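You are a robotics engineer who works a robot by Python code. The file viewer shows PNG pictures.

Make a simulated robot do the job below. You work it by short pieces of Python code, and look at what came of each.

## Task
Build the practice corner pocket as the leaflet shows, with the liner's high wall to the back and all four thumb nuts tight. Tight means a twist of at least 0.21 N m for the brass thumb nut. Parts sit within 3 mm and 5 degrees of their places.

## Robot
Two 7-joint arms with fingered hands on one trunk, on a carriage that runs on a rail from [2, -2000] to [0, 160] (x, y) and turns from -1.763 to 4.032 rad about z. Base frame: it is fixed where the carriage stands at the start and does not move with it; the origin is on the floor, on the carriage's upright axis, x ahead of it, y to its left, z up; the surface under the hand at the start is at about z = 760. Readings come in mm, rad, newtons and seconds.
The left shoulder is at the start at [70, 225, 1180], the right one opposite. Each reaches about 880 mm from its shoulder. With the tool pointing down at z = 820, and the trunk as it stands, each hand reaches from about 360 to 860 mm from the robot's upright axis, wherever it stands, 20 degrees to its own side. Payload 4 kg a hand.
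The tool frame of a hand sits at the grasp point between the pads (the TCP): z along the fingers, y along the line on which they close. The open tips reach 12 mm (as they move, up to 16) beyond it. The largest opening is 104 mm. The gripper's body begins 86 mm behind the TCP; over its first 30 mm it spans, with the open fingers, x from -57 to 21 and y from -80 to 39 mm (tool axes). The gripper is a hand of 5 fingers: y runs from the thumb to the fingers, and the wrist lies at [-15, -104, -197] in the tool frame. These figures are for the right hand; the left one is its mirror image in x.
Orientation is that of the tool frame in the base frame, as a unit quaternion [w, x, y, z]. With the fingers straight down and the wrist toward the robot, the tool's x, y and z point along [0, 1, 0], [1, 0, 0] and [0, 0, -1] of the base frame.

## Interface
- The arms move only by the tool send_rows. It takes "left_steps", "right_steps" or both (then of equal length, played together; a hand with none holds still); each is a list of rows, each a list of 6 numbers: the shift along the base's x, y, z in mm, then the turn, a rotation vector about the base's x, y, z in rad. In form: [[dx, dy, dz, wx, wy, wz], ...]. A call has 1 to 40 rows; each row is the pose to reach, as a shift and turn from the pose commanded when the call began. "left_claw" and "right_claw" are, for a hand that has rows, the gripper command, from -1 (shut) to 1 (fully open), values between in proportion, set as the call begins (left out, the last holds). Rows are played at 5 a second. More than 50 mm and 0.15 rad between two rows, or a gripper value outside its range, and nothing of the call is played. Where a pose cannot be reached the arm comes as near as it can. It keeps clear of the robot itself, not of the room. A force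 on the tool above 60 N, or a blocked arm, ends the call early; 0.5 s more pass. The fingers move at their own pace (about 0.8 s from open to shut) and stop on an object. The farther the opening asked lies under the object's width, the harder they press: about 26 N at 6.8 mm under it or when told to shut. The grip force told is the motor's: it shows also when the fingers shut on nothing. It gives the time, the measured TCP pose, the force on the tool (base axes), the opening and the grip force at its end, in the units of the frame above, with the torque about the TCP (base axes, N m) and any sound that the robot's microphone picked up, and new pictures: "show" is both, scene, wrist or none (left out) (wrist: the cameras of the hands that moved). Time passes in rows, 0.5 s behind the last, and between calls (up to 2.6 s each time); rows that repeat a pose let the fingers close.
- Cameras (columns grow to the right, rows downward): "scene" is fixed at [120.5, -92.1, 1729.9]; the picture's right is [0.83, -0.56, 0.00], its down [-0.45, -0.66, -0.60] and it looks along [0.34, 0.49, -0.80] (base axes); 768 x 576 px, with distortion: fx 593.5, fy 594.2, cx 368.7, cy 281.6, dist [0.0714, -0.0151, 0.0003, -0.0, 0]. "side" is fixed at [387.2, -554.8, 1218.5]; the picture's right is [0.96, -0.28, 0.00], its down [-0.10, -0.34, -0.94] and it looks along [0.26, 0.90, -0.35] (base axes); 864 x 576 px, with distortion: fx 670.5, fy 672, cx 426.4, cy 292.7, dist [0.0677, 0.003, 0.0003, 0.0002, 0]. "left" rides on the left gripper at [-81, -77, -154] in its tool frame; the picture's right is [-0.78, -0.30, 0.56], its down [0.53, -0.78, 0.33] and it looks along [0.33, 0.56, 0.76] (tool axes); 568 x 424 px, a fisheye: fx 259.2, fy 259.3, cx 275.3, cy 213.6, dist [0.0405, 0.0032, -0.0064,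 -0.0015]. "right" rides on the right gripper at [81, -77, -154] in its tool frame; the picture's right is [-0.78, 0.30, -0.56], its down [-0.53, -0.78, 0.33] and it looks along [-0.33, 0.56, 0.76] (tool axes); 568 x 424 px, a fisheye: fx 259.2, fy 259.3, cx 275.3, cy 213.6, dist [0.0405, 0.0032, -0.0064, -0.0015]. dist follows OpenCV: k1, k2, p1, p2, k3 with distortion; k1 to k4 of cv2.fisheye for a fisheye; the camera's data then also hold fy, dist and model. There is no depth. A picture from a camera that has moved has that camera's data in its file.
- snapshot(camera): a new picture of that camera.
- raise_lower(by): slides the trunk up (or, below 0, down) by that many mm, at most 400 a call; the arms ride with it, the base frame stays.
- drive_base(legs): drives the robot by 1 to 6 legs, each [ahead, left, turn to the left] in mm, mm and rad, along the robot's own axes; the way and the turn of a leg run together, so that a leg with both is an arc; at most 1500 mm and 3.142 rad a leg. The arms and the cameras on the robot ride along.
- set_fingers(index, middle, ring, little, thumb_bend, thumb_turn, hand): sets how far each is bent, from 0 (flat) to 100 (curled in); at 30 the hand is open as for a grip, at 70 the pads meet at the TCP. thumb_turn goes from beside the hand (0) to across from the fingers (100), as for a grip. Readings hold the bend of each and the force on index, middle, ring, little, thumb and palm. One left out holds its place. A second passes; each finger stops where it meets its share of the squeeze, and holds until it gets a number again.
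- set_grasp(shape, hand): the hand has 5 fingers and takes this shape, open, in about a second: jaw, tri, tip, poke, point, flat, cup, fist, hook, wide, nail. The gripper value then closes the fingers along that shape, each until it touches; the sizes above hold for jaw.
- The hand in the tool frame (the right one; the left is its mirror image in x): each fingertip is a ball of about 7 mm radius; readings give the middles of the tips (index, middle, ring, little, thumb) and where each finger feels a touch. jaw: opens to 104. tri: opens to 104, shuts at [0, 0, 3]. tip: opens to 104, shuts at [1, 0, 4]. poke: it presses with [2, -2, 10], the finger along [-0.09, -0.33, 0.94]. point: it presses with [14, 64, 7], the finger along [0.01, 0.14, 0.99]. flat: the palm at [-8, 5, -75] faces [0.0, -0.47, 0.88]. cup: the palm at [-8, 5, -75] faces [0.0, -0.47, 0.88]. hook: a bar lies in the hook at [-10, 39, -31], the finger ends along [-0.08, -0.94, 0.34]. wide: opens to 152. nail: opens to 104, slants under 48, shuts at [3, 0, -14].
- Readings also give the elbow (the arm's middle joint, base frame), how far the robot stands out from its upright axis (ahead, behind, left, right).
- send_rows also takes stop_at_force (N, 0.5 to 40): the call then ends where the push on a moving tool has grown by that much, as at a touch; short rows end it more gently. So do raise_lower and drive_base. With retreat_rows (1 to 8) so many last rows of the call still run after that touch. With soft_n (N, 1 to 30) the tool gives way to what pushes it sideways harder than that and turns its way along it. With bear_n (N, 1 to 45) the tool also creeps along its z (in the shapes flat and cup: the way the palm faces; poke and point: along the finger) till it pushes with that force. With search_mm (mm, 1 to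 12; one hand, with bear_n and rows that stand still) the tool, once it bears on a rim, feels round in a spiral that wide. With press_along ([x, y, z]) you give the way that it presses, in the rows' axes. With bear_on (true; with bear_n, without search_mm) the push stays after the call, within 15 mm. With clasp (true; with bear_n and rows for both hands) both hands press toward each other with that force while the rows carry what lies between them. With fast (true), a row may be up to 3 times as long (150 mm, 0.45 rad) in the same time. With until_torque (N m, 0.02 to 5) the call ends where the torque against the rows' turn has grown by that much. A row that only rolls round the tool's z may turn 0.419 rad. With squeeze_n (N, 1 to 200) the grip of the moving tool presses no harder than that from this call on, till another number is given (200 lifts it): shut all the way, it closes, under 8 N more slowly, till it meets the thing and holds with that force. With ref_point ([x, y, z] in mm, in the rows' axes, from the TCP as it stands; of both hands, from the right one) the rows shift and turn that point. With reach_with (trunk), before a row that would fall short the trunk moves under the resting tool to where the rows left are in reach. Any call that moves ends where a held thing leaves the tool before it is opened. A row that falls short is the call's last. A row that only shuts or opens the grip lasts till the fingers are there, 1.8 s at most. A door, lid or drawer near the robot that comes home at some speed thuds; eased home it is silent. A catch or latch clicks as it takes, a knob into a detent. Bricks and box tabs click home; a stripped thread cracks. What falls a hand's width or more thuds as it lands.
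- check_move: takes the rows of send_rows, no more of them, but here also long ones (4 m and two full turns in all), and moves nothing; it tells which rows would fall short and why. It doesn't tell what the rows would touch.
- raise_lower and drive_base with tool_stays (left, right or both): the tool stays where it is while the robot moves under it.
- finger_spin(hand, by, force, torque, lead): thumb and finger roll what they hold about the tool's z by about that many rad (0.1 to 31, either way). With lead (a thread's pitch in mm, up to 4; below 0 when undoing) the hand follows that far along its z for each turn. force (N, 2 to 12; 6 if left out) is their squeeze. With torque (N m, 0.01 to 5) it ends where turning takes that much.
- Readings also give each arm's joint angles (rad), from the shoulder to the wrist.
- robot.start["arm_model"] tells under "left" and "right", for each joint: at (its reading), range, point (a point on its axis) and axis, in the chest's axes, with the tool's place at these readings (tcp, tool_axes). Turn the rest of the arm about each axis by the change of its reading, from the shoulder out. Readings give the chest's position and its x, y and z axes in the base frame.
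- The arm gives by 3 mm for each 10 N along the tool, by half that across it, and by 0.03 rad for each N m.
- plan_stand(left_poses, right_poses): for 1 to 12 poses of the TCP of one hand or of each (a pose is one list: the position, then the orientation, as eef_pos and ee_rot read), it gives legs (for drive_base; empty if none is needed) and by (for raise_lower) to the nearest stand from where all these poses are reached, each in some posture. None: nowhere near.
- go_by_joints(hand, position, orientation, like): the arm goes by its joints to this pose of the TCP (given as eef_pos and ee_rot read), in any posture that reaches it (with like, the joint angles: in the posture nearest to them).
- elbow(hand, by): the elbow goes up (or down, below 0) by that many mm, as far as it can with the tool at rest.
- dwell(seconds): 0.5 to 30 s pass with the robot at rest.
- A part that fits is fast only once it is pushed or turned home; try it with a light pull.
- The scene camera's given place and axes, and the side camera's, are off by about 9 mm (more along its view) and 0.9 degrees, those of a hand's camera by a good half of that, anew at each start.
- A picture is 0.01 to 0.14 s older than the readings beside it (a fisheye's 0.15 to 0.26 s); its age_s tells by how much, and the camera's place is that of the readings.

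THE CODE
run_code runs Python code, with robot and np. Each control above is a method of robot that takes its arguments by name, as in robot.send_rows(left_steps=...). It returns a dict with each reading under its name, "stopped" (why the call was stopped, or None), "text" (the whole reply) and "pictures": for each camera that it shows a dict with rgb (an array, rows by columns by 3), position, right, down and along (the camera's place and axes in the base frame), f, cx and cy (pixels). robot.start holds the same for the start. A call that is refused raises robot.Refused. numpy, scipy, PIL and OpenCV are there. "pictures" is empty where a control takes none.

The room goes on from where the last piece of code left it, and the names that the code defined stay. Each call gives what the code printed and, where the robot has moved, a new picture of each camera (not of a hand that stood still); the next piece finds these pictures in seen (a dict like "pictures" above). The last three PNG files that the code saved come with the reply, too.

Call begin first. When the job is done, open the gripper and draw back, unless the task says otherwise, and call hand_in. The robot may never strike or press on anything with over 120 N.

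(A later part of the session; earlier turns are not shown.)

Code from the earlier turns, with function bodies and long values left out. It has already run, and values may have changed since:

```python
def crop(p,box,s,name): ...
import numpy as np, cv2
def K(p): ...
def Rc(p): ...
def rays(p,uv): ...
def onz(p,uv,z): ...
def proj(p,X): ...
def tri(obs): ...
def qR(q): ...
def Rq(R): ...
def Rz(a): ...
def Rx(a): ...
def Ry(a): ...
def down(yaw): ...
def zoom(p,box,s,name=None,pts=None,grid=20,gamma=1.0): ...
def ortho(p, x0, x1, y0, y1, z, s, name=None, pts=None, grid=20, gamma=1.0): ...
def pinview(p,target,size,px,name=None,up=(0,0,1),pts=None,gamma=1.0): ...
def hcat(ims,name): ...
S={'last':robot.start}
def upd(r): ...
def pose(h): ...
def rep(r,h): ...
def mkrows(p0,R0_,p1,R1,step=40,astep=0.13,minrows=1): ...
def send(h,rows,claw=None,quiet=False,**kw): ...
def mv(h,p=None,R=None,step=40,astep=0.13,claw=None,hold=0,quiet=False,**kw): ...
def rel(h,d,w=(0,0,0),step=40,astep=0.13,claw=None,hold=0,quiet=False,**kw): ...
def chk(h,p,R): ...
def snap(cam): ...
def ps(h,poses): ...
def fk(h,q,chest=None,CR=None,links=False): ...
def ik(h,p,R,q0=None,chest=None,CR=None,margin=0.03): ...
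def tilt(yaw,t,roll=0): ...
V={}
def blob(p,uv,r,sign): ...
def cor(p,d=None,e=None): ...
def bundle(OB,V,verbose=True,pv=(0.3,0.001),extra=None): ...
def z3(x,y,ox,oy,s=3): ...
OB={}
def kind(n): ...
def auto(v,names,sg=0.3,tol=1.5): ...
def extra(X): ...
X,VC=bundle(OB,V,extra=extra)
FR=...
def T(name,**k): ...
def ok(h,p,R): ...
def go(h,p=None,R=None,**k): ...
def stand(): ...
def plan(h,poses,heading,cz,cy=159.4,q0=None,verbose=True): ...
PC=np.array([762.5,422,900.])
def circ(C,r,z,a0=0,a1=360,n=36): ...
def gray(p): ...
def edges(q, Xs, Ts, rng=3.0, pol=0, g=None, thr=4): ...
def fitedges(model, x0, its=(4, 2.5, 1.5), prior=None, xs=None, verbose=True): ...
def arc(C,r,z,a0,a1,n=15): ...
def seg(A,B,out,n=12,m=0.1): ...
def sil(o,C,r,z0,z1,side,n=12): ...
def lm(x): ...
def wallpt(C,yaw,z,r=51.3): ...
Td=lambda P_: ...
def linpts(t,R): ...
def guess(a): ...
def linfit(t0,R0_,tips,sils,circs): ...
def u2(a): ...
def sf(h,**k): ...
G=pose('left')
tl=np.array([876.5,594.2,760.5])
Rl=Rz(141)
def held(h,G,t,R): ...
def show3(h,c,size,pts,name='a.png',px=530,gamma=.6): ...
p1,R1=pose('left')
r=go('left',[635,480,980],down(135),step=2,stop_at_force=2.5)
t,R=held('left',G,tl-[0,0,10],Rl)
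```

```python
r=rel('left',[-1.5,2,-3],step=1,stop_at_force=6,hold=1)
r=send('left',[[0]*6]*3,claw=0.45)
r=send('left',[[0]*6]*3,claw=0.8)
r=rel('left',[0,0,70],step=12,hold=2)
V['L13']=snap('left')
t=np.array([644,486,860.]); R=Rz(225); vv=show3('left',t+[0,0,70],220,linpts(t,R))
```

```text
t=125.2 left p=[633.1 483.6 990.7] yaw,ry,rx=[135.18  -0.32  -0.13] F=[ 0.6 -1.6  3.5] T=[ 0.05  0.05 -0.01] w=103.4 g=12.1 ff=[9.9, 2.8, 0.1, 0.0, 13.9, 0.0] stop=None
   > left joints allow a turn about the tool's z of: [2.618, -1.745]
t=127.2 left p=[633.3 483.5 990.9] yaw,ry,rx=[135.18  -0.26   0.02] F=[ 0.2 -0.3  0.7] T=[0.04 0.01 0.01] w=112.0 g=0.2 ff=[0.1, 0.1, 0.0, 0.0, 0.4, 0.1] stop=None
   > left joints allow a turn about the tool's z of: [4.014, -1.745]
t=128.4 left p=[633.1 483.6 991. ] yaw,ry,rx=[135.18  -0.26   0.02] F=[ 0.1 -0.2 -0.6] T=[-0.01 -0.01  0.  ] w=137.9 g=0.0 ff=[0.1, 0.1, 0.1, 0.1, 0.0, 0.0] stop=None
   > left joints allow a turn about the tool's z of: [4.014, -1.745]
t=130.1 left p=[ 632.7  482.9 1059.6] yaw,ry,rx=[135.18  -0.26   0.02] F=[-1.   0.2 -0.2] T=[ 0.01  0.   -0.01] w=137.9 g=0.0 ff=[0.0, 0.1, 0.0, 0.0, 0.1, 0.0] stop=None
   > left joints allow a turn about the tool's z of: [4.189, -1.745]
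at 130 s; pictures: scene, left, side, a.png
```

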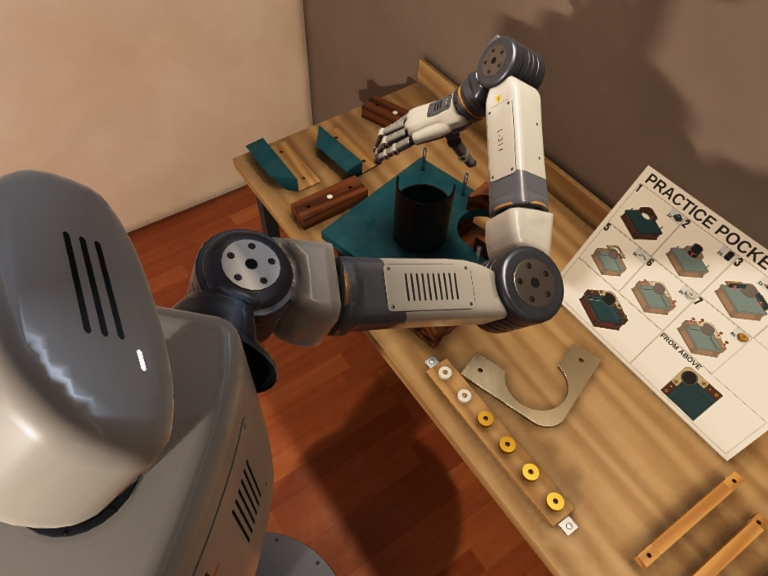

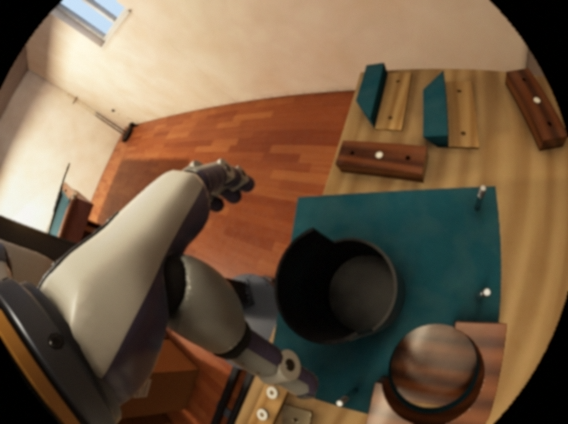

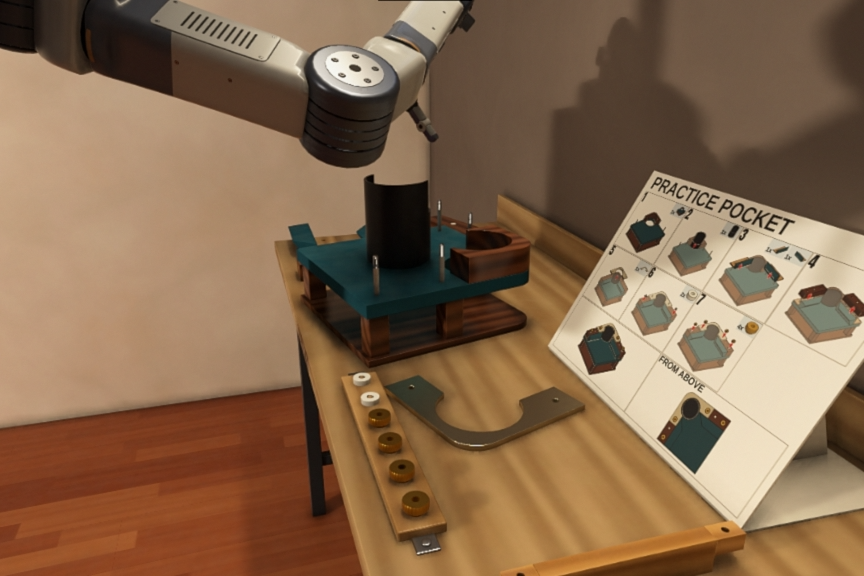

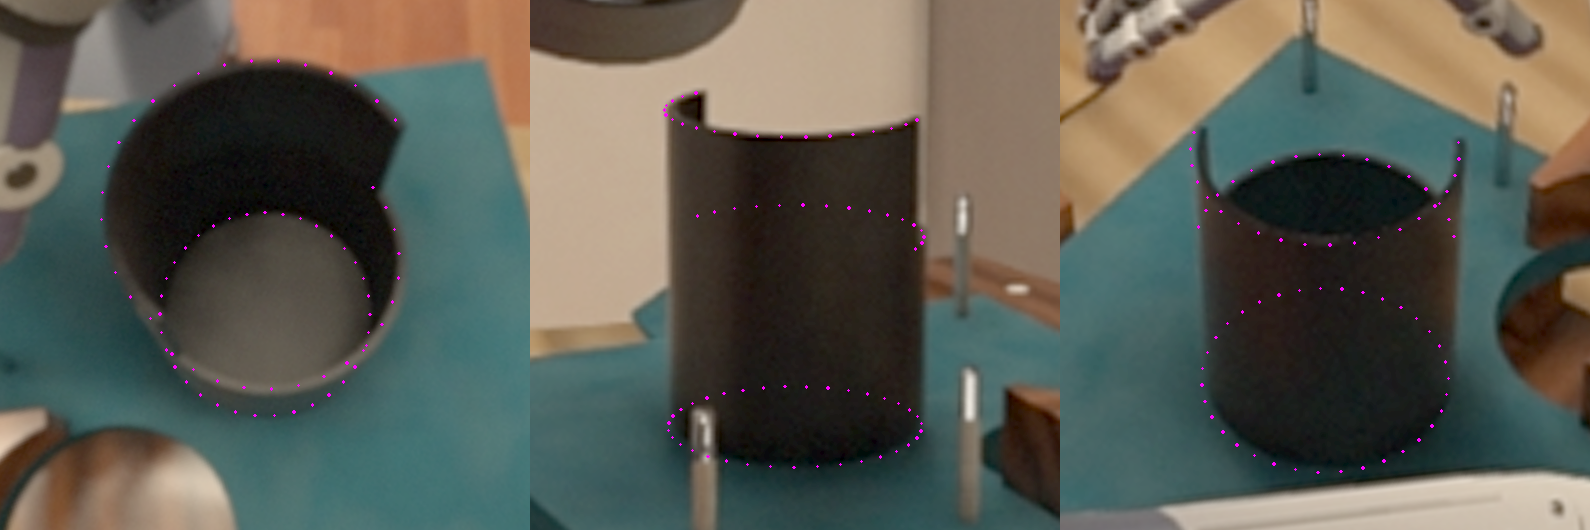

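```python
go('left',[640,560,1075],down(90),hold=2); V['L14']=snap('left')
go('left',[560,700,1060],down(45),hold=2); V['L15']=snap('left')
r=upd(robot.set_grasp(shape='jaw',hand='left'))
r=go('left',[450,480,1150],down(-20),claw=0.2,hold=1); print(r['left_elbow'],r['left_joint angles'])
LC=np.array([645.5,486,996.]); wd=224.5
a=LC+13*u2(wd); b=PC+13*u2(-32.6)
poses=[([a[0],a[1],1040],down(wd+90)),([a[0],a[1],988],down(wd+90)),([a[0],a[1],1050],down(wd+90)),([700,450,1050],down(5)),([b[0],b[1],1050],down(57.4)),([b[0],b[1],912],down(57.4))]
for hd,cz in [(.8,1250),(1.1,1250)]:
    print(hd,cz); plan('right',poses,hd,cz,q0=[0.3,0.9,-0.6,1.3,-0.6,1.4,-0.3])
```

```text
t=132.2 left p=[ 641.3  558.8 1075.6] yaw,ry,rx=[90.11  0.46  0.  ] F=[ 0.3 -0.4 -0.3] T=[ 0.04  0.03 -0.02] w=137.9 g=0.1 ff=[0.0, 0.0, 0.0, 0.1, 0.0, 0.1] stop=None
   > left joints allow a turn about the tool's z of: [3.665, -2.269]
t=134.3 left p=[ 559.4  700.5 1061. ] yaw,ry,rx=[44.82 -0.21  0.09] F=[ 0.4 -0.6 -0.6] T=[-0.03  0.01  0.  ] w=137.9 g=0.1 ff=[0.1, 0.0, 0.1, 0.0, 0.0, 0.1] stop=None
   > left joints allow a turn about the tool's z of: [2.269, -2.618]
t=137.7 left p=[ 449.   479.1 1149.7] yaw,ry,rx=[-19.95   0.17  -0.44] F=[ 0.7  0.9 -1.1] T=[-0.01  0.02 -0.01] w=61.7 g=0.0 ff=[0.1, 0.0, 0.0, 0.0, 0.0, 0.0] stop=None
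   > left joints allow a turn about the tool's z of: [1.571, -0.873]
[533.2, 262.1, 1369.2] [2.002, 0.667, 1.121, 2.269, -1.56, -2.014, -2.475]
0.8 1250
[ 636.23  476.89 1040.  ] err 0.0 0.000 q [ 1.58  0.33 -1.64  1.02 -2.03  1.93 -0.94] elbow [ 505.  224. 1253.] wrist [ 552.  541. 1237.]
[636.23 476.89 988.  ] err 0.0 0.000 q [ 1.51  0.32 -1.67  0.99 -2.06  1.85 -0.91] elbow [ 502.  227. 1227.] wrist [ 552.  541. 1185.]
[ 636.23  476.89 1050.  ] err 0.0 0.000 q [ 1.6   0.33 -1.64  1.02 -2.03  1.94 -0.95] elbow [ 505.  224. 1258.] wrist [ 552.  541. 1247.]
[ 700  450 1050] err 0.0 0.000 q [ 1.63  0.69 -1.68  1.36 -2.15  1.41 -1.68] elbow [ 546.  110. 1265.] wrist [ 597.  426. 1247.]
[ 773.45  415.   1050.  ] err 8.1 0.040 q [ 1.69  0.87 -1.79  1.18 -1.57  0.83 -2.97] elbow [ 550.   46. 1273.] wrist [ 714.  320. 1245.]
[773.45 415.   912.  ] err 8.2 0.040 q [ 1.48  0.8  -1.9   1.08 -1.57  0.55 -2.97] elbow [ 549.   69. 1222.] wrist [ 714.  320. 1109.]
1.1 1250
[ 636.23  476.89 1040.  ] err 0.0 0.000 q [ 1.63  0.86 -1.7   1.41 -1.95  1.98 -0.77] elbow [ 557.  221. 1262.] wrist [ 552.  541. 1237.]
[636.23 476.89 988.  ] err 0.0 0.000 q [ 1.55  0.84 -1.73  1.39 -1.98  1.89 -0.73] elbow [ 556.  225. 1241.] wrist [ 552.  541. 1185.]
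[ 636.23  476.89 1050.  ] err 0.0 0.000 q [ 1.67  0.85 -1.74  1.41 -1.93  1.98 -0.77] elbow [ 557.  221. 1271.] wrist [ 552.  541. 1247.]
[ 700  450 1050] err 0.0 0.000 q [ 1.73  1.19 -1.79  1.65 -2.16  1.45 -1.61] elbow [ 572.  107. 1269.] wrist [ 597.  426. 1247.]
[ 773.45  415.   1050.  ] err 3.6 0.019 q [ 2.02  1.36 -2.14  1.4  -1.57  0.82 -2.97] elbow [ 563.   44. 1278.] wrist [ 723.  321. 1247.]
[773.45 415.   912.  ] err 2.3 0.013 q [ 1.55  1.29 -1.99  1.3  -1.57  0.5  -2.97] elbow [ 569.   72. 1239.] wrist [ 725.  320. 1109.]
at 138 s; pictures: scene, left, side
```

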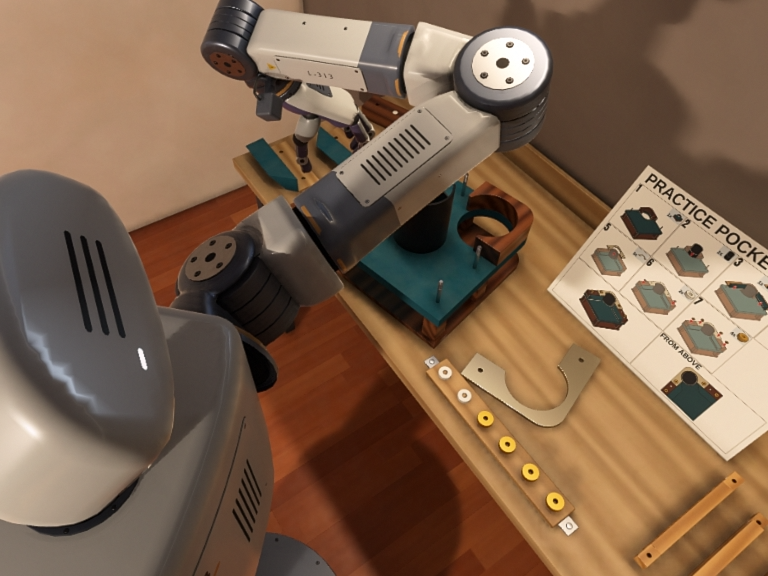

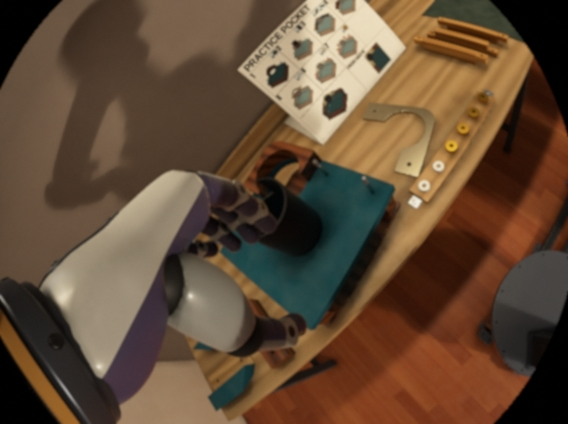

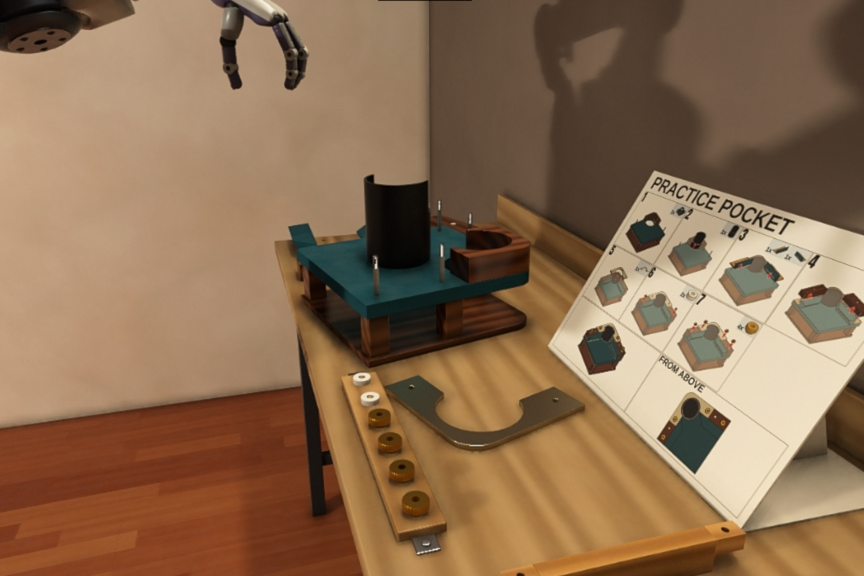

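```python
out=plan('right',poses,0.95,1250,q0=[1.2,0.6,-1.2,1.2,0.8,-1.7,2.0])
r=upd(robot.drive_base(legs=[[0,0,1.74]])); rep(r,'right'); rep(r,'left'); print(stand(),r['right_joint angles'])
```

```text
[ 636.23  476.89 1040.  ] err 0.0 0.000 q [ 1.58  0.6  -1.63  1.23  1.13 -1.98  2.29] elbow [ 536.  221. 1252.] wrist [ 552.  541. 1237.]
[636.23 476.89 988.  ] err 0.0 0.000 q [ 1.5   0.59 -1.65  1.21  1.1  -1.9   2.32] elbow [ 534.  223. 1228.] wrist [ 552.  541. 1185.]
[ 636.23  476.89 1050.  ] err 0.0 0.000 q [ 1.62  0.6  -1.66  1.23  1.16 -1.98  2.29] elbow [ 536.  221. 1261.] wrist [ 552.  541. 1247.]
[ 700  450 1050] err 0.0 0.000 q [ 1.66  0.94 -1.71  1.52  0.98 -1.44  1.5 ] elbow [ 563.  108. 1267.] wrist [ 597.  426. 1247.]
[ 773.45  415.   1050.  ] err 0.0 0.000 q [ 1.52  1.12 -1.51  1.26  1.49 -0.94  0.1 ] elbow [ 562.   46. 1243.] wrist [ 730.  319. 1247.]
[773.45 415.   912.  ] err 0.0 0.000 q [ 1.28  1.06 -1.56  1.15  1.49 -0.65  0.08] elbow [ 559.   62. 1198.] wrist [ 730.  319. 1109.]
t=142.7 right p=[ 380.4  373.9 1202.2] yaw,ry,rx=[17.98 -0.35  0.11] F=[-0.3  0.2 -0.1] T=[ 0.02 -0.01  0.03] w=62.3 g=0.0 ff=[0.1, 0.1, 0.0, 0.0, 0.0, 0.1] stop=None
t=142.7 left p=[-391.1  548.7 1150. ] yaw,ry,rx=[79.9   0.08 -0.35] F=[-0.6  0.7 -0.5] T=[ 0.01 -0.01  0.  ] w=61.7 g=0.0 ff=[0.0, 0.0, 0.0, 0.0, 0.0, 0.0] stop=None
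(array([   0.4,  159.8, 1254.1]), np.float64(0.9451761733316073)) [2.339, 0.773, -1.794, 2.361, -1.513, 1.777, -1.047]
at 143 s; pictures: scene, right, left, side
```

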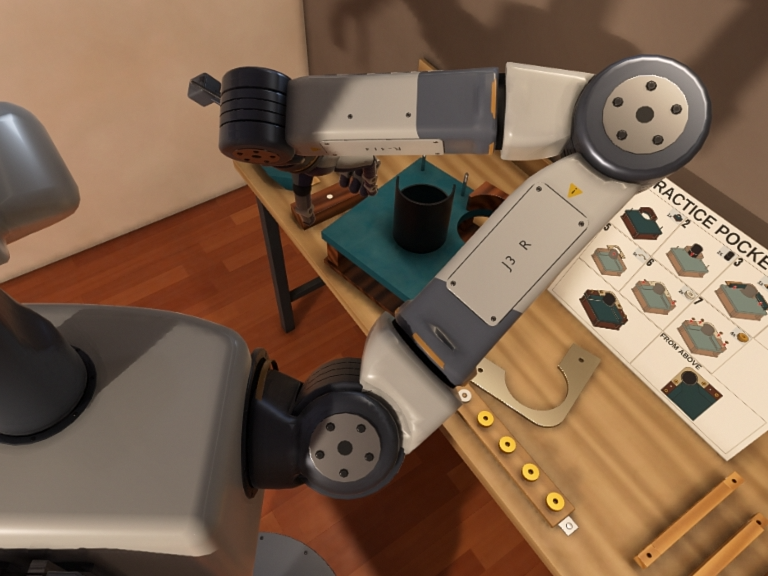

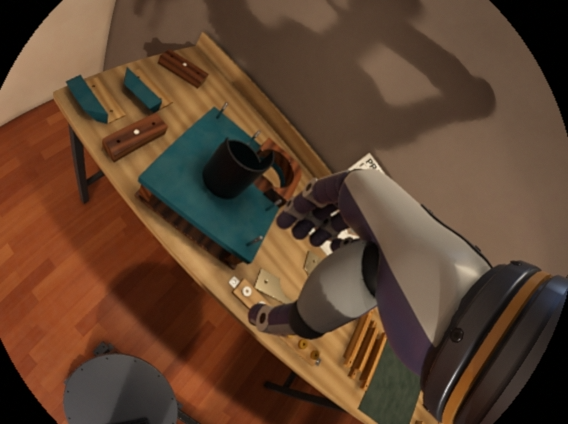

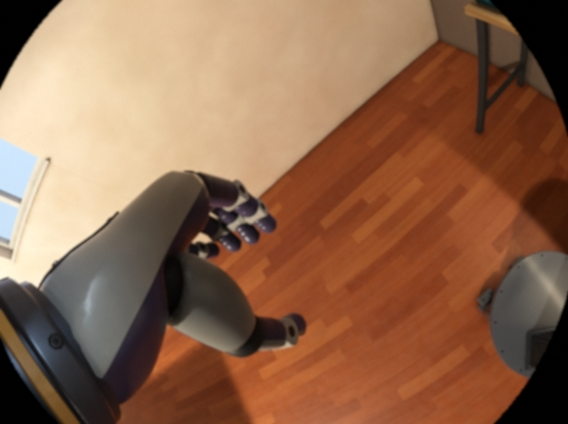

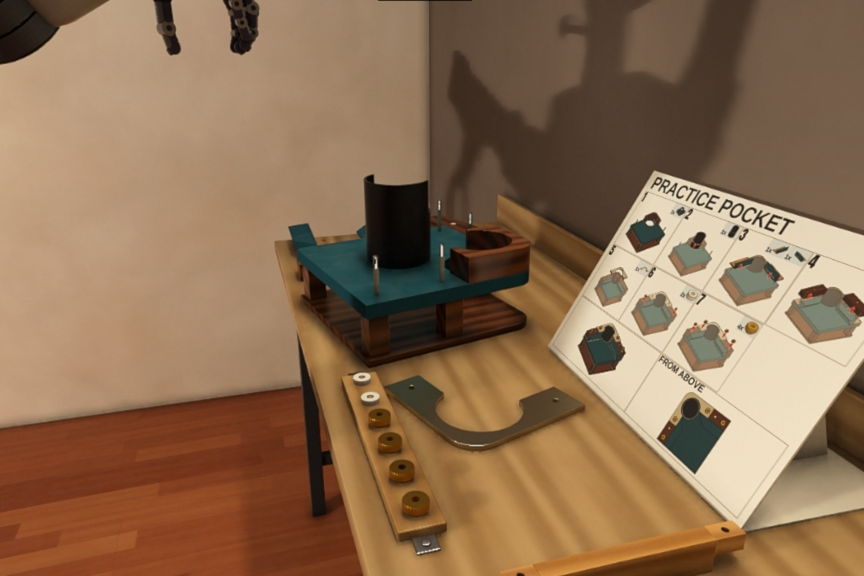

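```python
def gj(h,p,R,like):
    q,e,a=ik(h,np.array(p,float),R,like)
    r=upd(robot.go_by_joints(hand=h,position=list(map(float,p)),orientation=Rq(R),like=list(map(float,q)))); rep(r,h); print('  q',r[h+'_joint angles'],'wanted',q,'elbow',r[h+'_elbow']); return r
gj('right',[580,270,1190],down(25),[1.8,1.1,-1.7,1.8,1.3,-1.4,0.9])
go('right',[680,270,1010],down(40),hold=2); V['R7']=snap('right')
go('right',[790,330,1000],down(30),hold=2); V['R8']=snap('right')
go('right',[800,450,1060],down(60),hold=2); V['R9']=snap('right')
print(S['last']['right_joint angles'])
zoom(V['R7'],(0,0,388,364),3,'a.png',gamma=.7);zoom(V['R8'],(0,60,388,424),3,'b.png',gamma=.7);zoom(V['R9'],(0,60,388,424),3,'c.png',gamma=.7)
```

```text
t=147.7 right p=[ 579.7  269.  1189.8] yaw,ry,rx=[24.91  0.12  0.19] F=[0.6 0.6 0.2] T=[ 0.01 -0.02  0.03] w=62.6 g=0.0 ff=[0.1, 0.0, 0.0, 0.0, 0.1, 0.0] stop=None
  q [1.955, 1.518, -1.485, 2.236, 1.272, -1.686, 1.14] wanted [ 2.    1.52 -1.52  2.24  1.27 -1.69  1.14] elbow [516.6, -83.8, 1269.0]
t=149.7 right p=[ 680.1  271.7 1009.8] yaw,ry,rx=[39.95 -0.35 -0.47] F=[ 0.2  0.2 -0.1] T=[-0.02  0.02  0.01] w=62.6 g=0.0 ff=[0.0, 0.0, 0.0, 0.0, 0.1, 0.0] stop=None
   > right joints allow a turn about the tool's z of: [2.443, -3.316]
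t=151.3 right p=[790.8 328.6 999.7] yaw,ry,rx=[30.26  0.33  0.34] F=[ 0.  -0.5  0.6] T=[0.02 0.   0.  ] w=62.6 g=0.1 ff=[0.0, 0.0, 0.1, 0.0, 0.0, 0.1] stop=None
   > right joints allow a turn about the tool's z of: [2.094, -1.571]
t=153.5 right p=[ 798.5  451.  1062.6] yaw,ry,rx=[60.09  0.03  0.11] F=[-0.6 -0.2 -0.9] T=[-0.04 -0.02  0.03] w=62.6 g=0.0 ff=[0.0, 0.0, 0.1, 0.0, 0.0, 0.1] stop=None
   > right joints allow a turn about the tool's z of: [1.745, -0.524]
[1.564, 0.958, -1.553, 0.984, 1.62, -0.935, -0.096]
at 154 s; pictures: scene, right, side, a.png, b.png, c.png
```

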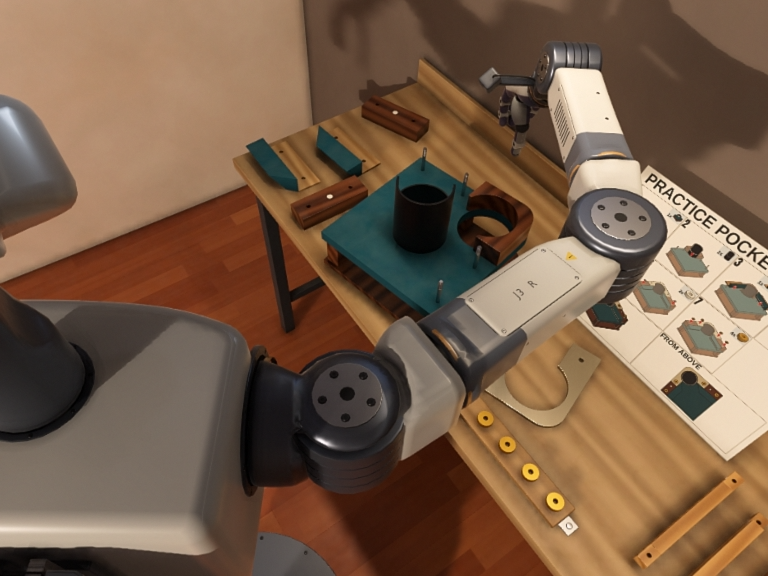

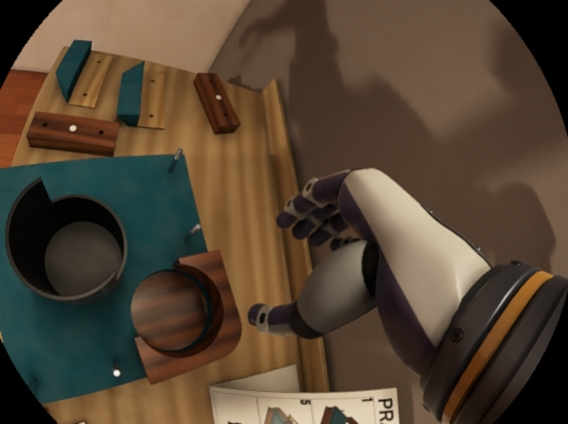

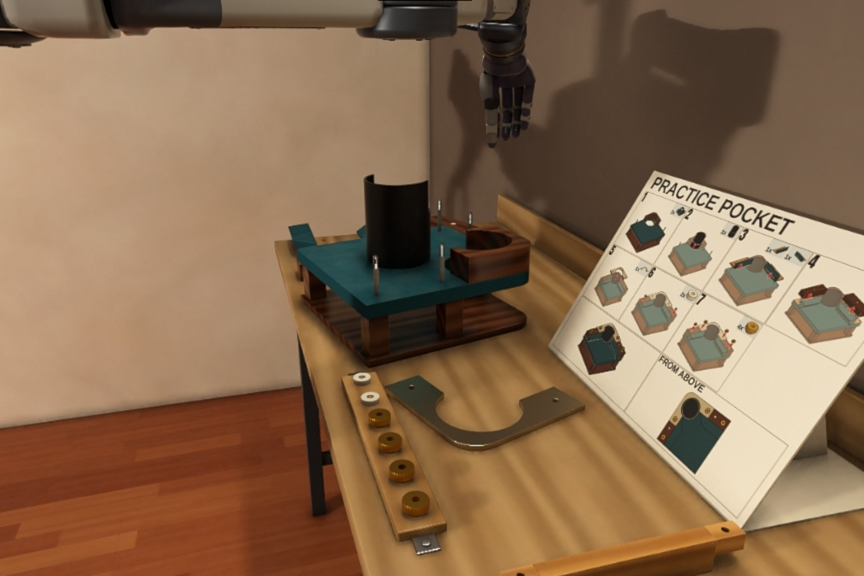

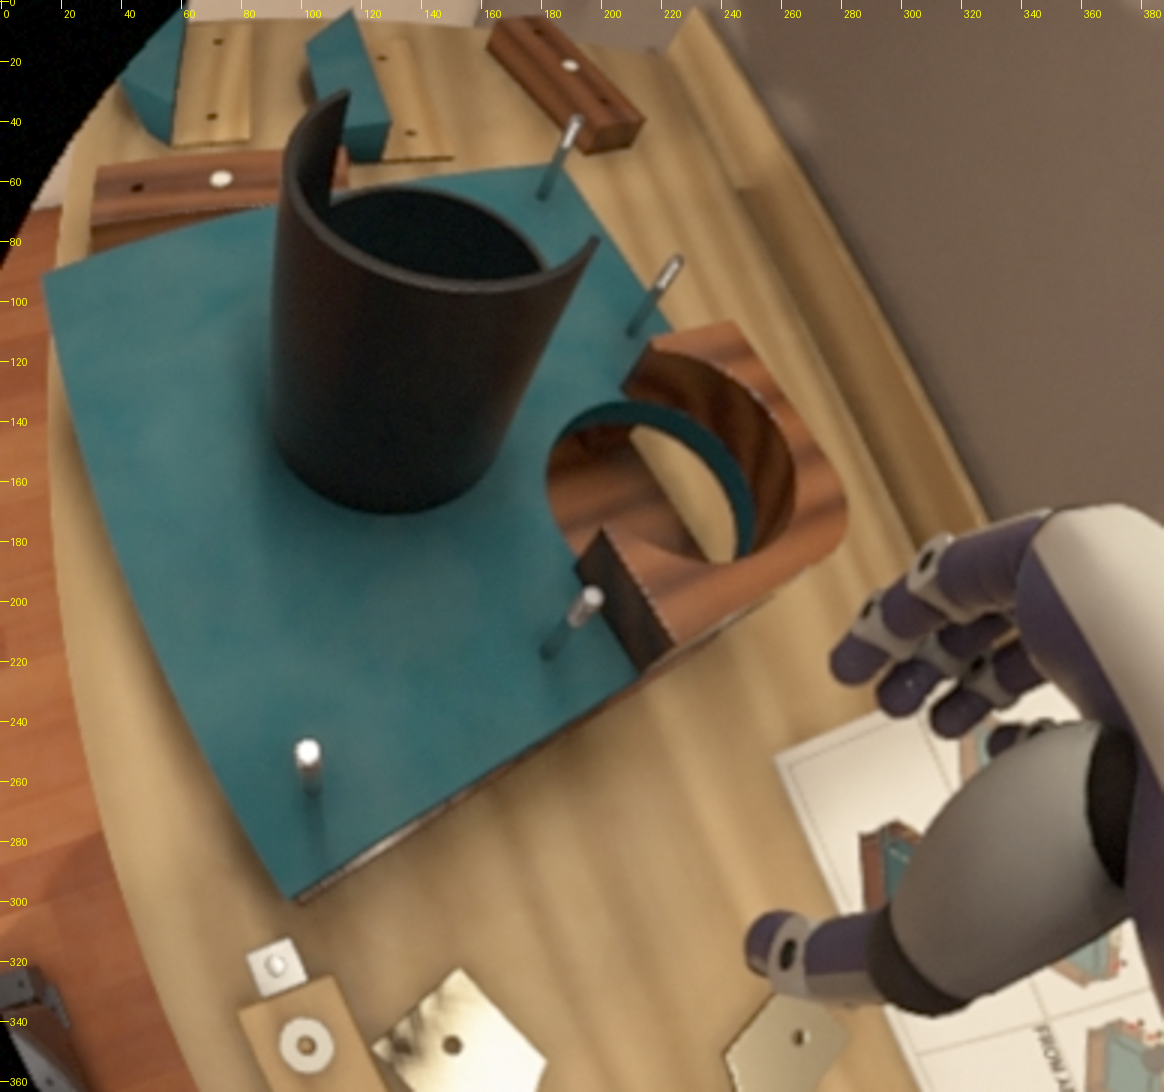

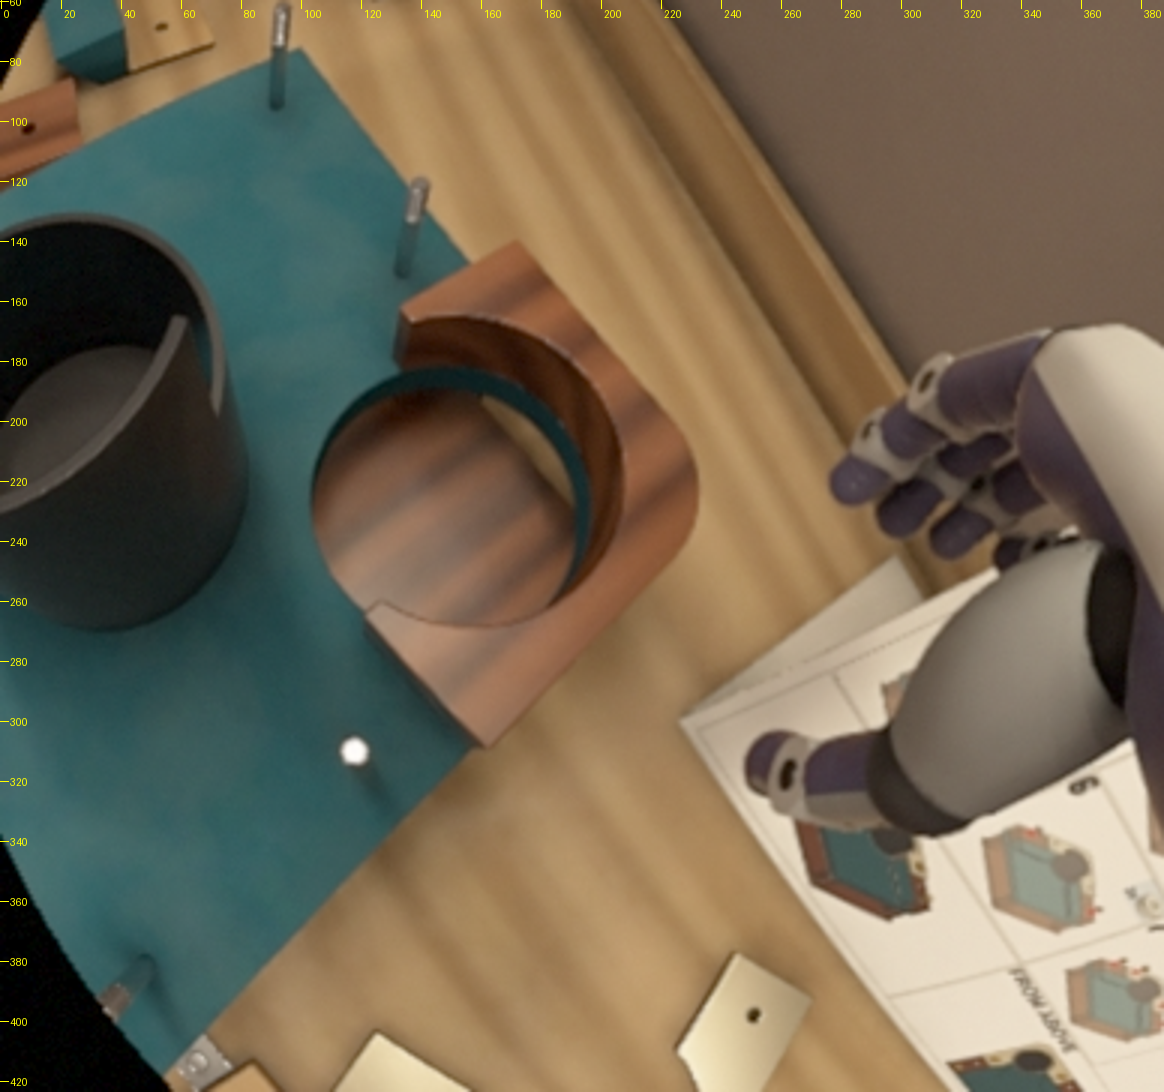

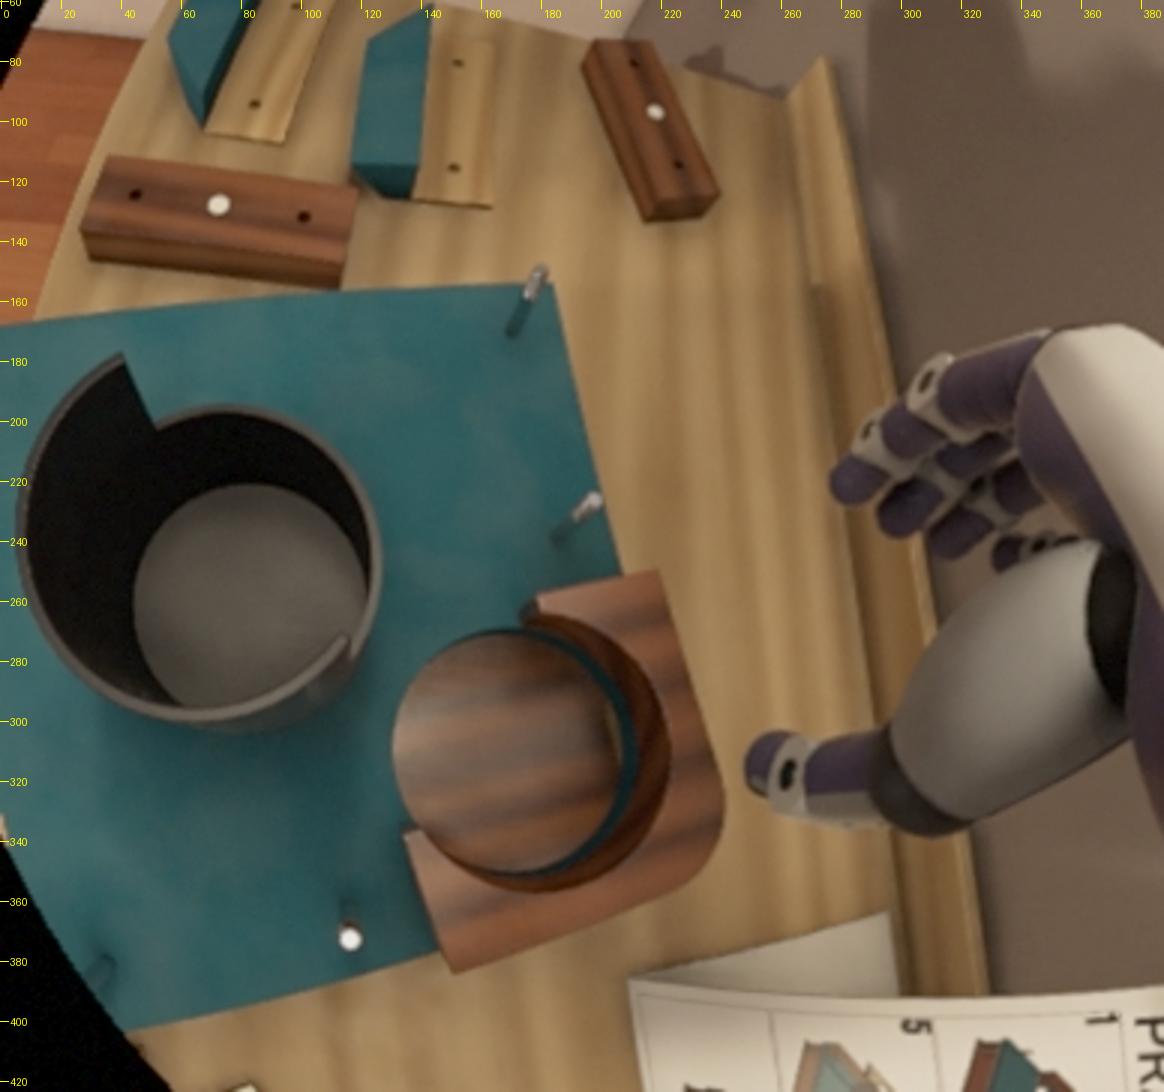

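```python
FR.update({'R7':(0,0,3),'R8':(0,60,3),'R9':(0,60,3)})
Xold=dict(X)
auto('R7',['RBw','RAw','RAn','CAl','CAr','CBl','CBr','P1','P2'],tol=2.5)
auto('R8',['RAf','CBr','P2'],tol=2.5)
auto('R9',['RBw','RBl','RBr','RAw','RAf','RAn','CAr','CBl','CBr'],tol=2.5)
auto('L13',['RBw','RAw','RAf','RAn','CAl','CAr','CBl','CBr'],tol=3)
auto('L14',['RBw','RBr','RAw','RAf','RAn','CAl','CAr','CBl','CBr'],tol=3)
auto('L15',['RBw','RAw','RAf','RAn','CBr'],tol=3)
st={'S1':dict(L6=(472,822),SC=(683,311),L2=(1280,396),R7=(577,121),R9=(541,271)),
'S2':dict(L6=(832,620),L7=(232,670),R2=(565,95),SC=(829,398),R7=(676,261),R8=(421,185),R9=(593,499)),
'S3':dict(L8=(371,556),R2=(630,368),R1=(38,35),SC=(873,655),R7=(592,597)),'S4':dict(SC=(739,776))}
for n,d_ in st.items():
    for v,xy in d_.items(): OB[v][n]=(*z3(*xy,*FR[v]),0.6)
for v,n,xy in [('R7','S4',(308,750)),('R8','S3',(355,751)),('R9','S3',(350,939))]:
    OB[v][n]=(*blob(V[v],z3(*xy,*FR[v]),6,1),0.3)
for n,xy in dict(S4=(450,318),S3=(748,266),S2=(878,126)).items(): OB['SD0'][n]=(*z3(*xy,*FR['SD']),0.6)
OB['SD0']['S1']=(440,201.3,0.7)
X2,VC2=bundle(OB,V,extra=extra); X.update(X2); VC.update(VC2)
```

```text
left [ 1.28 -5.48 10.62] [-0.2   0.12 -0.17] +- [0.97 0.78 1.16] [0.06 0.07 0.06]
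right [-0.94 -0.23 -1.97] [ 0.41 -0.21  0.06] +- [1.03 0.78 1.24] [0.07 0.08 0.06]
scene [  2.72  -0.49 -20.25] [ 0.11  0.28 -0.58] +- [2.36 2.33 1.82] [0.09 0.11 0.08]
side [ 3.72  1.77 -2.14] [-0.55  0.02  0.58] +- [2.87 3.31 2.97] [0.18 0.17 0.2 ]
L3 rms 0.23 [-0.34 -0.19  0.19] [ 0.09 -0.08 -0.02] {}
L4 rms 0.12 [-0.01 -0.   -0.04] [0. 0. 0.] {}
L5 rms 0.25 [ 0.95 -1.23 -0.46] [ 0.05  0.12 -0.16] {}
L6 rms 0.34 [-0.34  0.63 -0.08] [-0.21 -0.26  0.03] {}
L7 rms 0.20 [ 0.1   0.06 -0.18] [-0.01  0.02  0.01] {}
L8 rms 0.24 [-0.17  0.32  0.09] [-0.03 -0.07  0.02] {}
L2 rms 0.38 [-0.76 -0.04  0.3 ] [ 0.02 -0.11  0.04] {}
L1 rms 0.23 [-0.05 -0.06 -0.05] [-0.02  0.   -0.05] {}
R1 rms 0.44 [ 0.11 -0.07 -0.03] [-0.01  0.01  0.02] {'S3': [0.5, -0.9]}
R2 rms 0.28 [ 0.01 -0.02  0.24] [ 0.03 -0.02 -0.03] {}
SC rms 0.19 [ 0.  0. -0.] [-0.  0.  0.] {}
SC0 rms 0.10 [-0. -0.  0.] [ 0. -0. -0.] {}
SD0 rms 0.54 [ 0.  0. -0.] [-0.  0.  0.] {'S1': [-1.1, -0.5]}
L9 rms 0.35 [ 0.43 -0.11 -0.16] [ 0.03  0.09 -0.03] {}
L0 rms 0.36 [ 0.25 -0.14  0.1 ] [ 0.06  0.12 -0.03] {}
R4 rms 0.15 [0.26 0.27 0.13] [-0.08  0.14 -0.02] {}
R0 rms 0.29 [-0.05 -0.25  0.24] [0.09 0.01 0.02] {}
RS rms 0.10 [ 0.1  -0.16  0.13] [0.07 0.06 0.01] {}
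R5 rms 0.07 [-0.09 -0.03 -0.12] [ 0.   -0.04  0.02] {}
R6 rms 0.32 [-0.07  0.21 -0.06] [-0.04 -0.02 -0.03] {}
R7 rms 0.36 [ 0.04  0.12 -0.2 ] [-0.05  0.03 -0.04] {'S2': [0.8, -0.6]}
R8 rms 0.23 [ 0.    0.01 -0.53] [ 0.   -0.05  0.03] {}
R9 rms 0.40 [-0.37 -0.05  0.05] [-0.   -0.06  0.02] {}
L13 rms 0.20 [0.15 0.14 0.07] [-0.06  0.02  0.02] {}
L14 rms 0.20 [ 0.17 -0.05  0.03] [0.02 0.07 0.03] {}
L15 rms 0.26 [-0.21  0.16  0.1 ] [-0.04 -0.05  0.07] {}
CAl [578.23 949.37 766.48] [0.55 0.58 1.75]
CAr [576.59 839.56 766.59] [0.46 0.48 1.75]
CBl [718.36 920.77 766.43] [0.59 0.63 1.75]
CBr [729.79 811.55 766.39] [0.51 0.53 1.75]
N1 [529.72 134.66 786.68] [0.44 0.46 1.66]
N2 [529.9   79.81 786.73] [0.46 0.5  1.67]
N3 [530.11  25.09 786.65] [0.5  0.55 1.67]
N4 [530.24 -29.71 786.64] [0.56 0.61 1.68]
P1 [591.97 216.5  767.5 ] [0.41 0.42 1.66]
P2 [763.08 129.7  767.35] [0.58 0.52 1.66]
RAf [636.87 728.07 795.5 ] [0.41 0.39 1.69]
RAn [527.06 728.56 795.62] [0.39 0.39 1.69]
RAw [582.   728.5  796.19] [0.41 0.38 1.69]
RBl [857.95 940.88 795.53] [0.78 0.76 1.72]
RBr [895.94 837.77 795.41] [0.7  0.68 1.71]
RBw [876.62 888.99 796.05] [0.67 0.72 1.71]
S1 [761.76 629.13 917.91] [0.92 0.92 1.97]
S2 [784.86 521.96 919.65] [0.7  0.61 1.79]
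S3 [681.7  360.4  919.67] [0.45 0.43 1.67]
S4 [574.12 336.86 919.95] [0.42 0.42 1.64]
at 154 s; pictures: none, as the robot has not moved
```

```python
def gmr(v): return (v['rgb'][...,0].astype(np.float32)-v['rgb'][...,2].astype(np.float32))
def pm(x):
    C=x[:2]; r,zb,zt=x[2:5]; o=[]
    for v,(a0,a1) in [('R7',(130,200)),('R8',(150,205)),('R9',(110,200)),('L7',(130,200)),('L13',(150,200))]:
        o.append((VC[v],*arc(C,r,zb,a0,a1),-1,gmr(VC[v])))
    for v,(a0,a1) in [('R7',(-50,70)),('R8',(-70,70)),('R9',(-80,40)),('L7',(-50,70))]:
        o.append((VC[v],*arc(C,r,zb,a0,a1),1,gmr(VC[v])))
        o.append((VC[v],*arc(C,r,zt,a0,a1),1))
    return o
xp=fitedges(pm,[763,423.5,56,860,900],its=(2.5,1.5,1.2))
def lm2(x):
    C=x[:2]; r,zt,zl=x[2:5]; o=[]
    v=VC['R7']
    for s in(-1,1): o.append((v,*sil(v['position'],C,r,880,940,s),1,v['rgb'][...,1].astype(np.float32)))
    for k,(a0,a1) in [('R9',(130,290)),('L13',(130,200))]:
        v=VC[k]; o.append((v,*arc(C,r,zt,a0,a1),-1,gmr(v)))
    for k,(a0,a1) in [('R9',(-20,110)),('R8',(0,90)),('L13',(0,110)),('R7',(20,100))]:
        v=VC[k]; o.append((v,*arc(C,r,zl,a0,a1),-1,gmr(v)))
    return o
xl=fitedges(lm2,[645.5,487.5,53.5,996,943],its=(2.5,1.5,1.2))
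a=T('tipA',R7=(346,92),R9=(122,355)); b=T('tipB',R7=(597,238),R8=(181,316),R9=(343,637))
print([np.degrees(np.arctan2(*(k-xl[:3])[1::-1])) for k in (a,b)])
hcat([pinview(VC[v],[700,455,900],300,530,pts=np.r_[circ(xp,xp[2],xp[3]),circ(xp,xp[2],xp[4],-150,84),linpts([xl[0],xl[1],860],Rz(224.5))],gamma=.6) for v in ('R7','R8','R9')],'a.png')
```

```text
fit [762.38 423.15  56.2  858.85 899.46] n 193 med 0.19 [(14, 0.12), (14, -0.01), (15, 0.01), (15, -0.07), (15, 0.35), (15, 0.03), (15, 0.1), (15, 0.05), (15, 0.1), (15, -0.12), (15, -0.24), (15, -0.09), (15, -0.08)]
fit [645.65 486.67  53.48 998.38 943.76] n 93 med 0.19 [(12, 0.16), (12, 0.06), (7, 0.04), (5, -0.09), (15, -0.12), (15, 0.15), (15, -0.1), (12, -0.08)]
tipA [615.03 529.08 995.94] [0.23 0.23]
tipB [687.13 454.76 997.1 ] [0.42 0.55 0.39]
[np.float64(125.83550082045322), np.float64(-37.57510889221056)]
at 154 s; pictures: a.png
```

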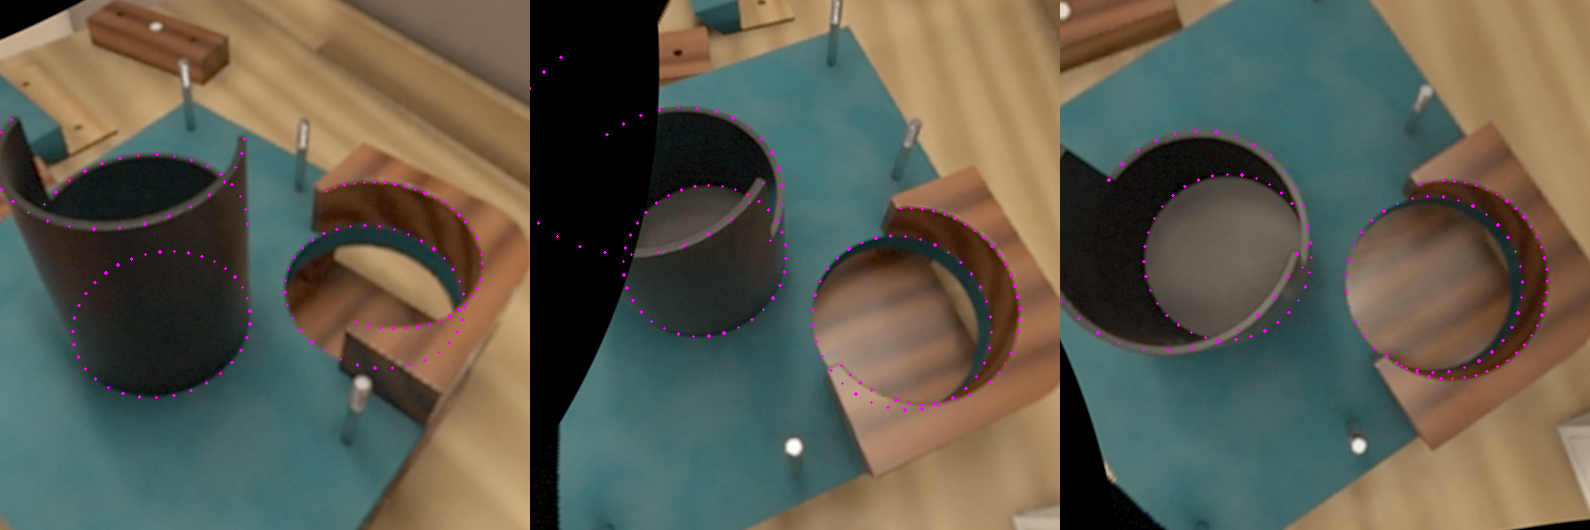

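```python
PC=np.array([762.4,423.2,900.]); BY=12.3
tl=np.array([645.6,486.7,860.]); Rl=Rz(224.1); LH=137.; LL=83.5; LR=53.5
gp=tl+12*u2(224.1)
go('right',[700,460,1075],down(5))
r=upd(robot.set_grasp(shape='wide',hand='right'))
r=go('right',[gp[0],gp[1],1040],down(-45.9),claw=0.72,squeeze_n=12); print(r['right_joint angles'])
go('right',[gp[0],gp[1],1010],down(-45.9))
r=go('right',[gp[0],gp[1],988.5],down(-45.9),step=8,stop_at_force=4,hold=1); print(r['right_fingertips'])
r=send('right',[[0]*6]*3,claw=0.5); print(r['right_fingertips'])
r=send('right',[[0]*6]*8,claw=0.2,squeeze_n=12); print(r['right_fingertips'])
G=pose('right')
vv=show3('right',tl+[0,0,80],220,linpts(tl,Rl))
```

```text
t=156.4 right p=[ 701.2  460.3 1072.4] yaw,ry,rx=[ 4.94 -0.24 -0.09] F=[ 0.5 -0.1  0.8] T=[ 0.01  0.02 -0.01] w=62.6 g=0.0 ff=[0.0, 0.0, 0.0, 0.0, 0.0, 0.1] stop=None
   > right joints allow a turn about the tool's z of: [1.571, -2.443]
t=159.4 right p=[ 636.4  477.5 1040.7] yaw,ry,rx=[-46.06  -0.04   0.11] F=[ 0.6  0.1 -0.8] T=[ 0.02 -0.03  0.02] w=130.6 g=0.2 ff=[0.0, 0.0, 0.0, 0.1, 0.0, 0.0] stop=None
   > right joints allow a turn about the tool's z of: [0.873, -3.84]
[1.621, 0.579, -1.726, 1.216, 1.194, -1.927, 2.318]
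t=160.1 right p=[ 637.2  478.5 1010.1] yaw,ry,rx=[-46.06   0.11   0.04] F=[ 0.5 -0.2 -0.9] T=[ 0.03  0.   -0.01] w=130.6 g=0.1 ff=[0.0, 0.1, 0.0, 0.0, 0.0, 0.0] stop=None
   > right joints allow a turn about the tool's z of: [0.873, -3.84]
t=161.4 right p=[636.7 480.2 988.2] yaw,ry,rx=[-45.84   0.06   0.15] F=[-0.7  0.9 -0.4] T=[ 0.   -0.04 -0.03] w=130.6 g=0.1 ff=[0.0, 0.0, 0.1, 0.0, 0.0, 0.0] stop=None
   > right joints allow a turn about the tool's z of: [0.873, -3.84]
[[6.2, 71.8, -6.5], [-11.2, 73.2, -3.7], [-27.4, 73.0, -7.9], [-43.2, 69.6, -28.7], [0.0, -72.2, -5.4]]
t=162.9 right p=[636.7 479.8 988.2] yaw,ry,rx=[-46.1    0.02   0.26] F=[ 0.5  0.1 -0.6] T=[ 0.   -0.03  0.01] w=115.4 g=0.0 ff=[0.0, 0.0, 0.0, 0.1, 0.1, 0.0] stop=None
   > right joints allow a turn about the tool's z of: [0.873, -3.84]
[[6.6, 64.2, 0.5], [-9.6, 63.9, 0.9], [-27.1, 63.7, -1.7], [-43.3, 60.6, -22.0], [-0.6, -64.1, -0.7]]
t=165.0 right p=[638.6 478.7 990.5] yaw,ry,rx=[-45.59   0.24  -0.27] F=[ 1.3 -0.1  3.4] T=[ 0.12  0.08 -0.04] w=97.7 g=11.9 ff=[12.1, 2.4, 0.1, 0.0, 14.9, 0.1] stop=None
   > right joints allow a turn about the tool's z of: [0.873, -3.84]
[[6.3, 59.0, 2.0], [-11.5, 54.0, 3.9], [-27.3, 49.1, -0.4], [-43.4, 49.8, -15.0], [0.5, -59.1, 1.3]]
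at 165 s; pictures: scene, right, side, a.png
```

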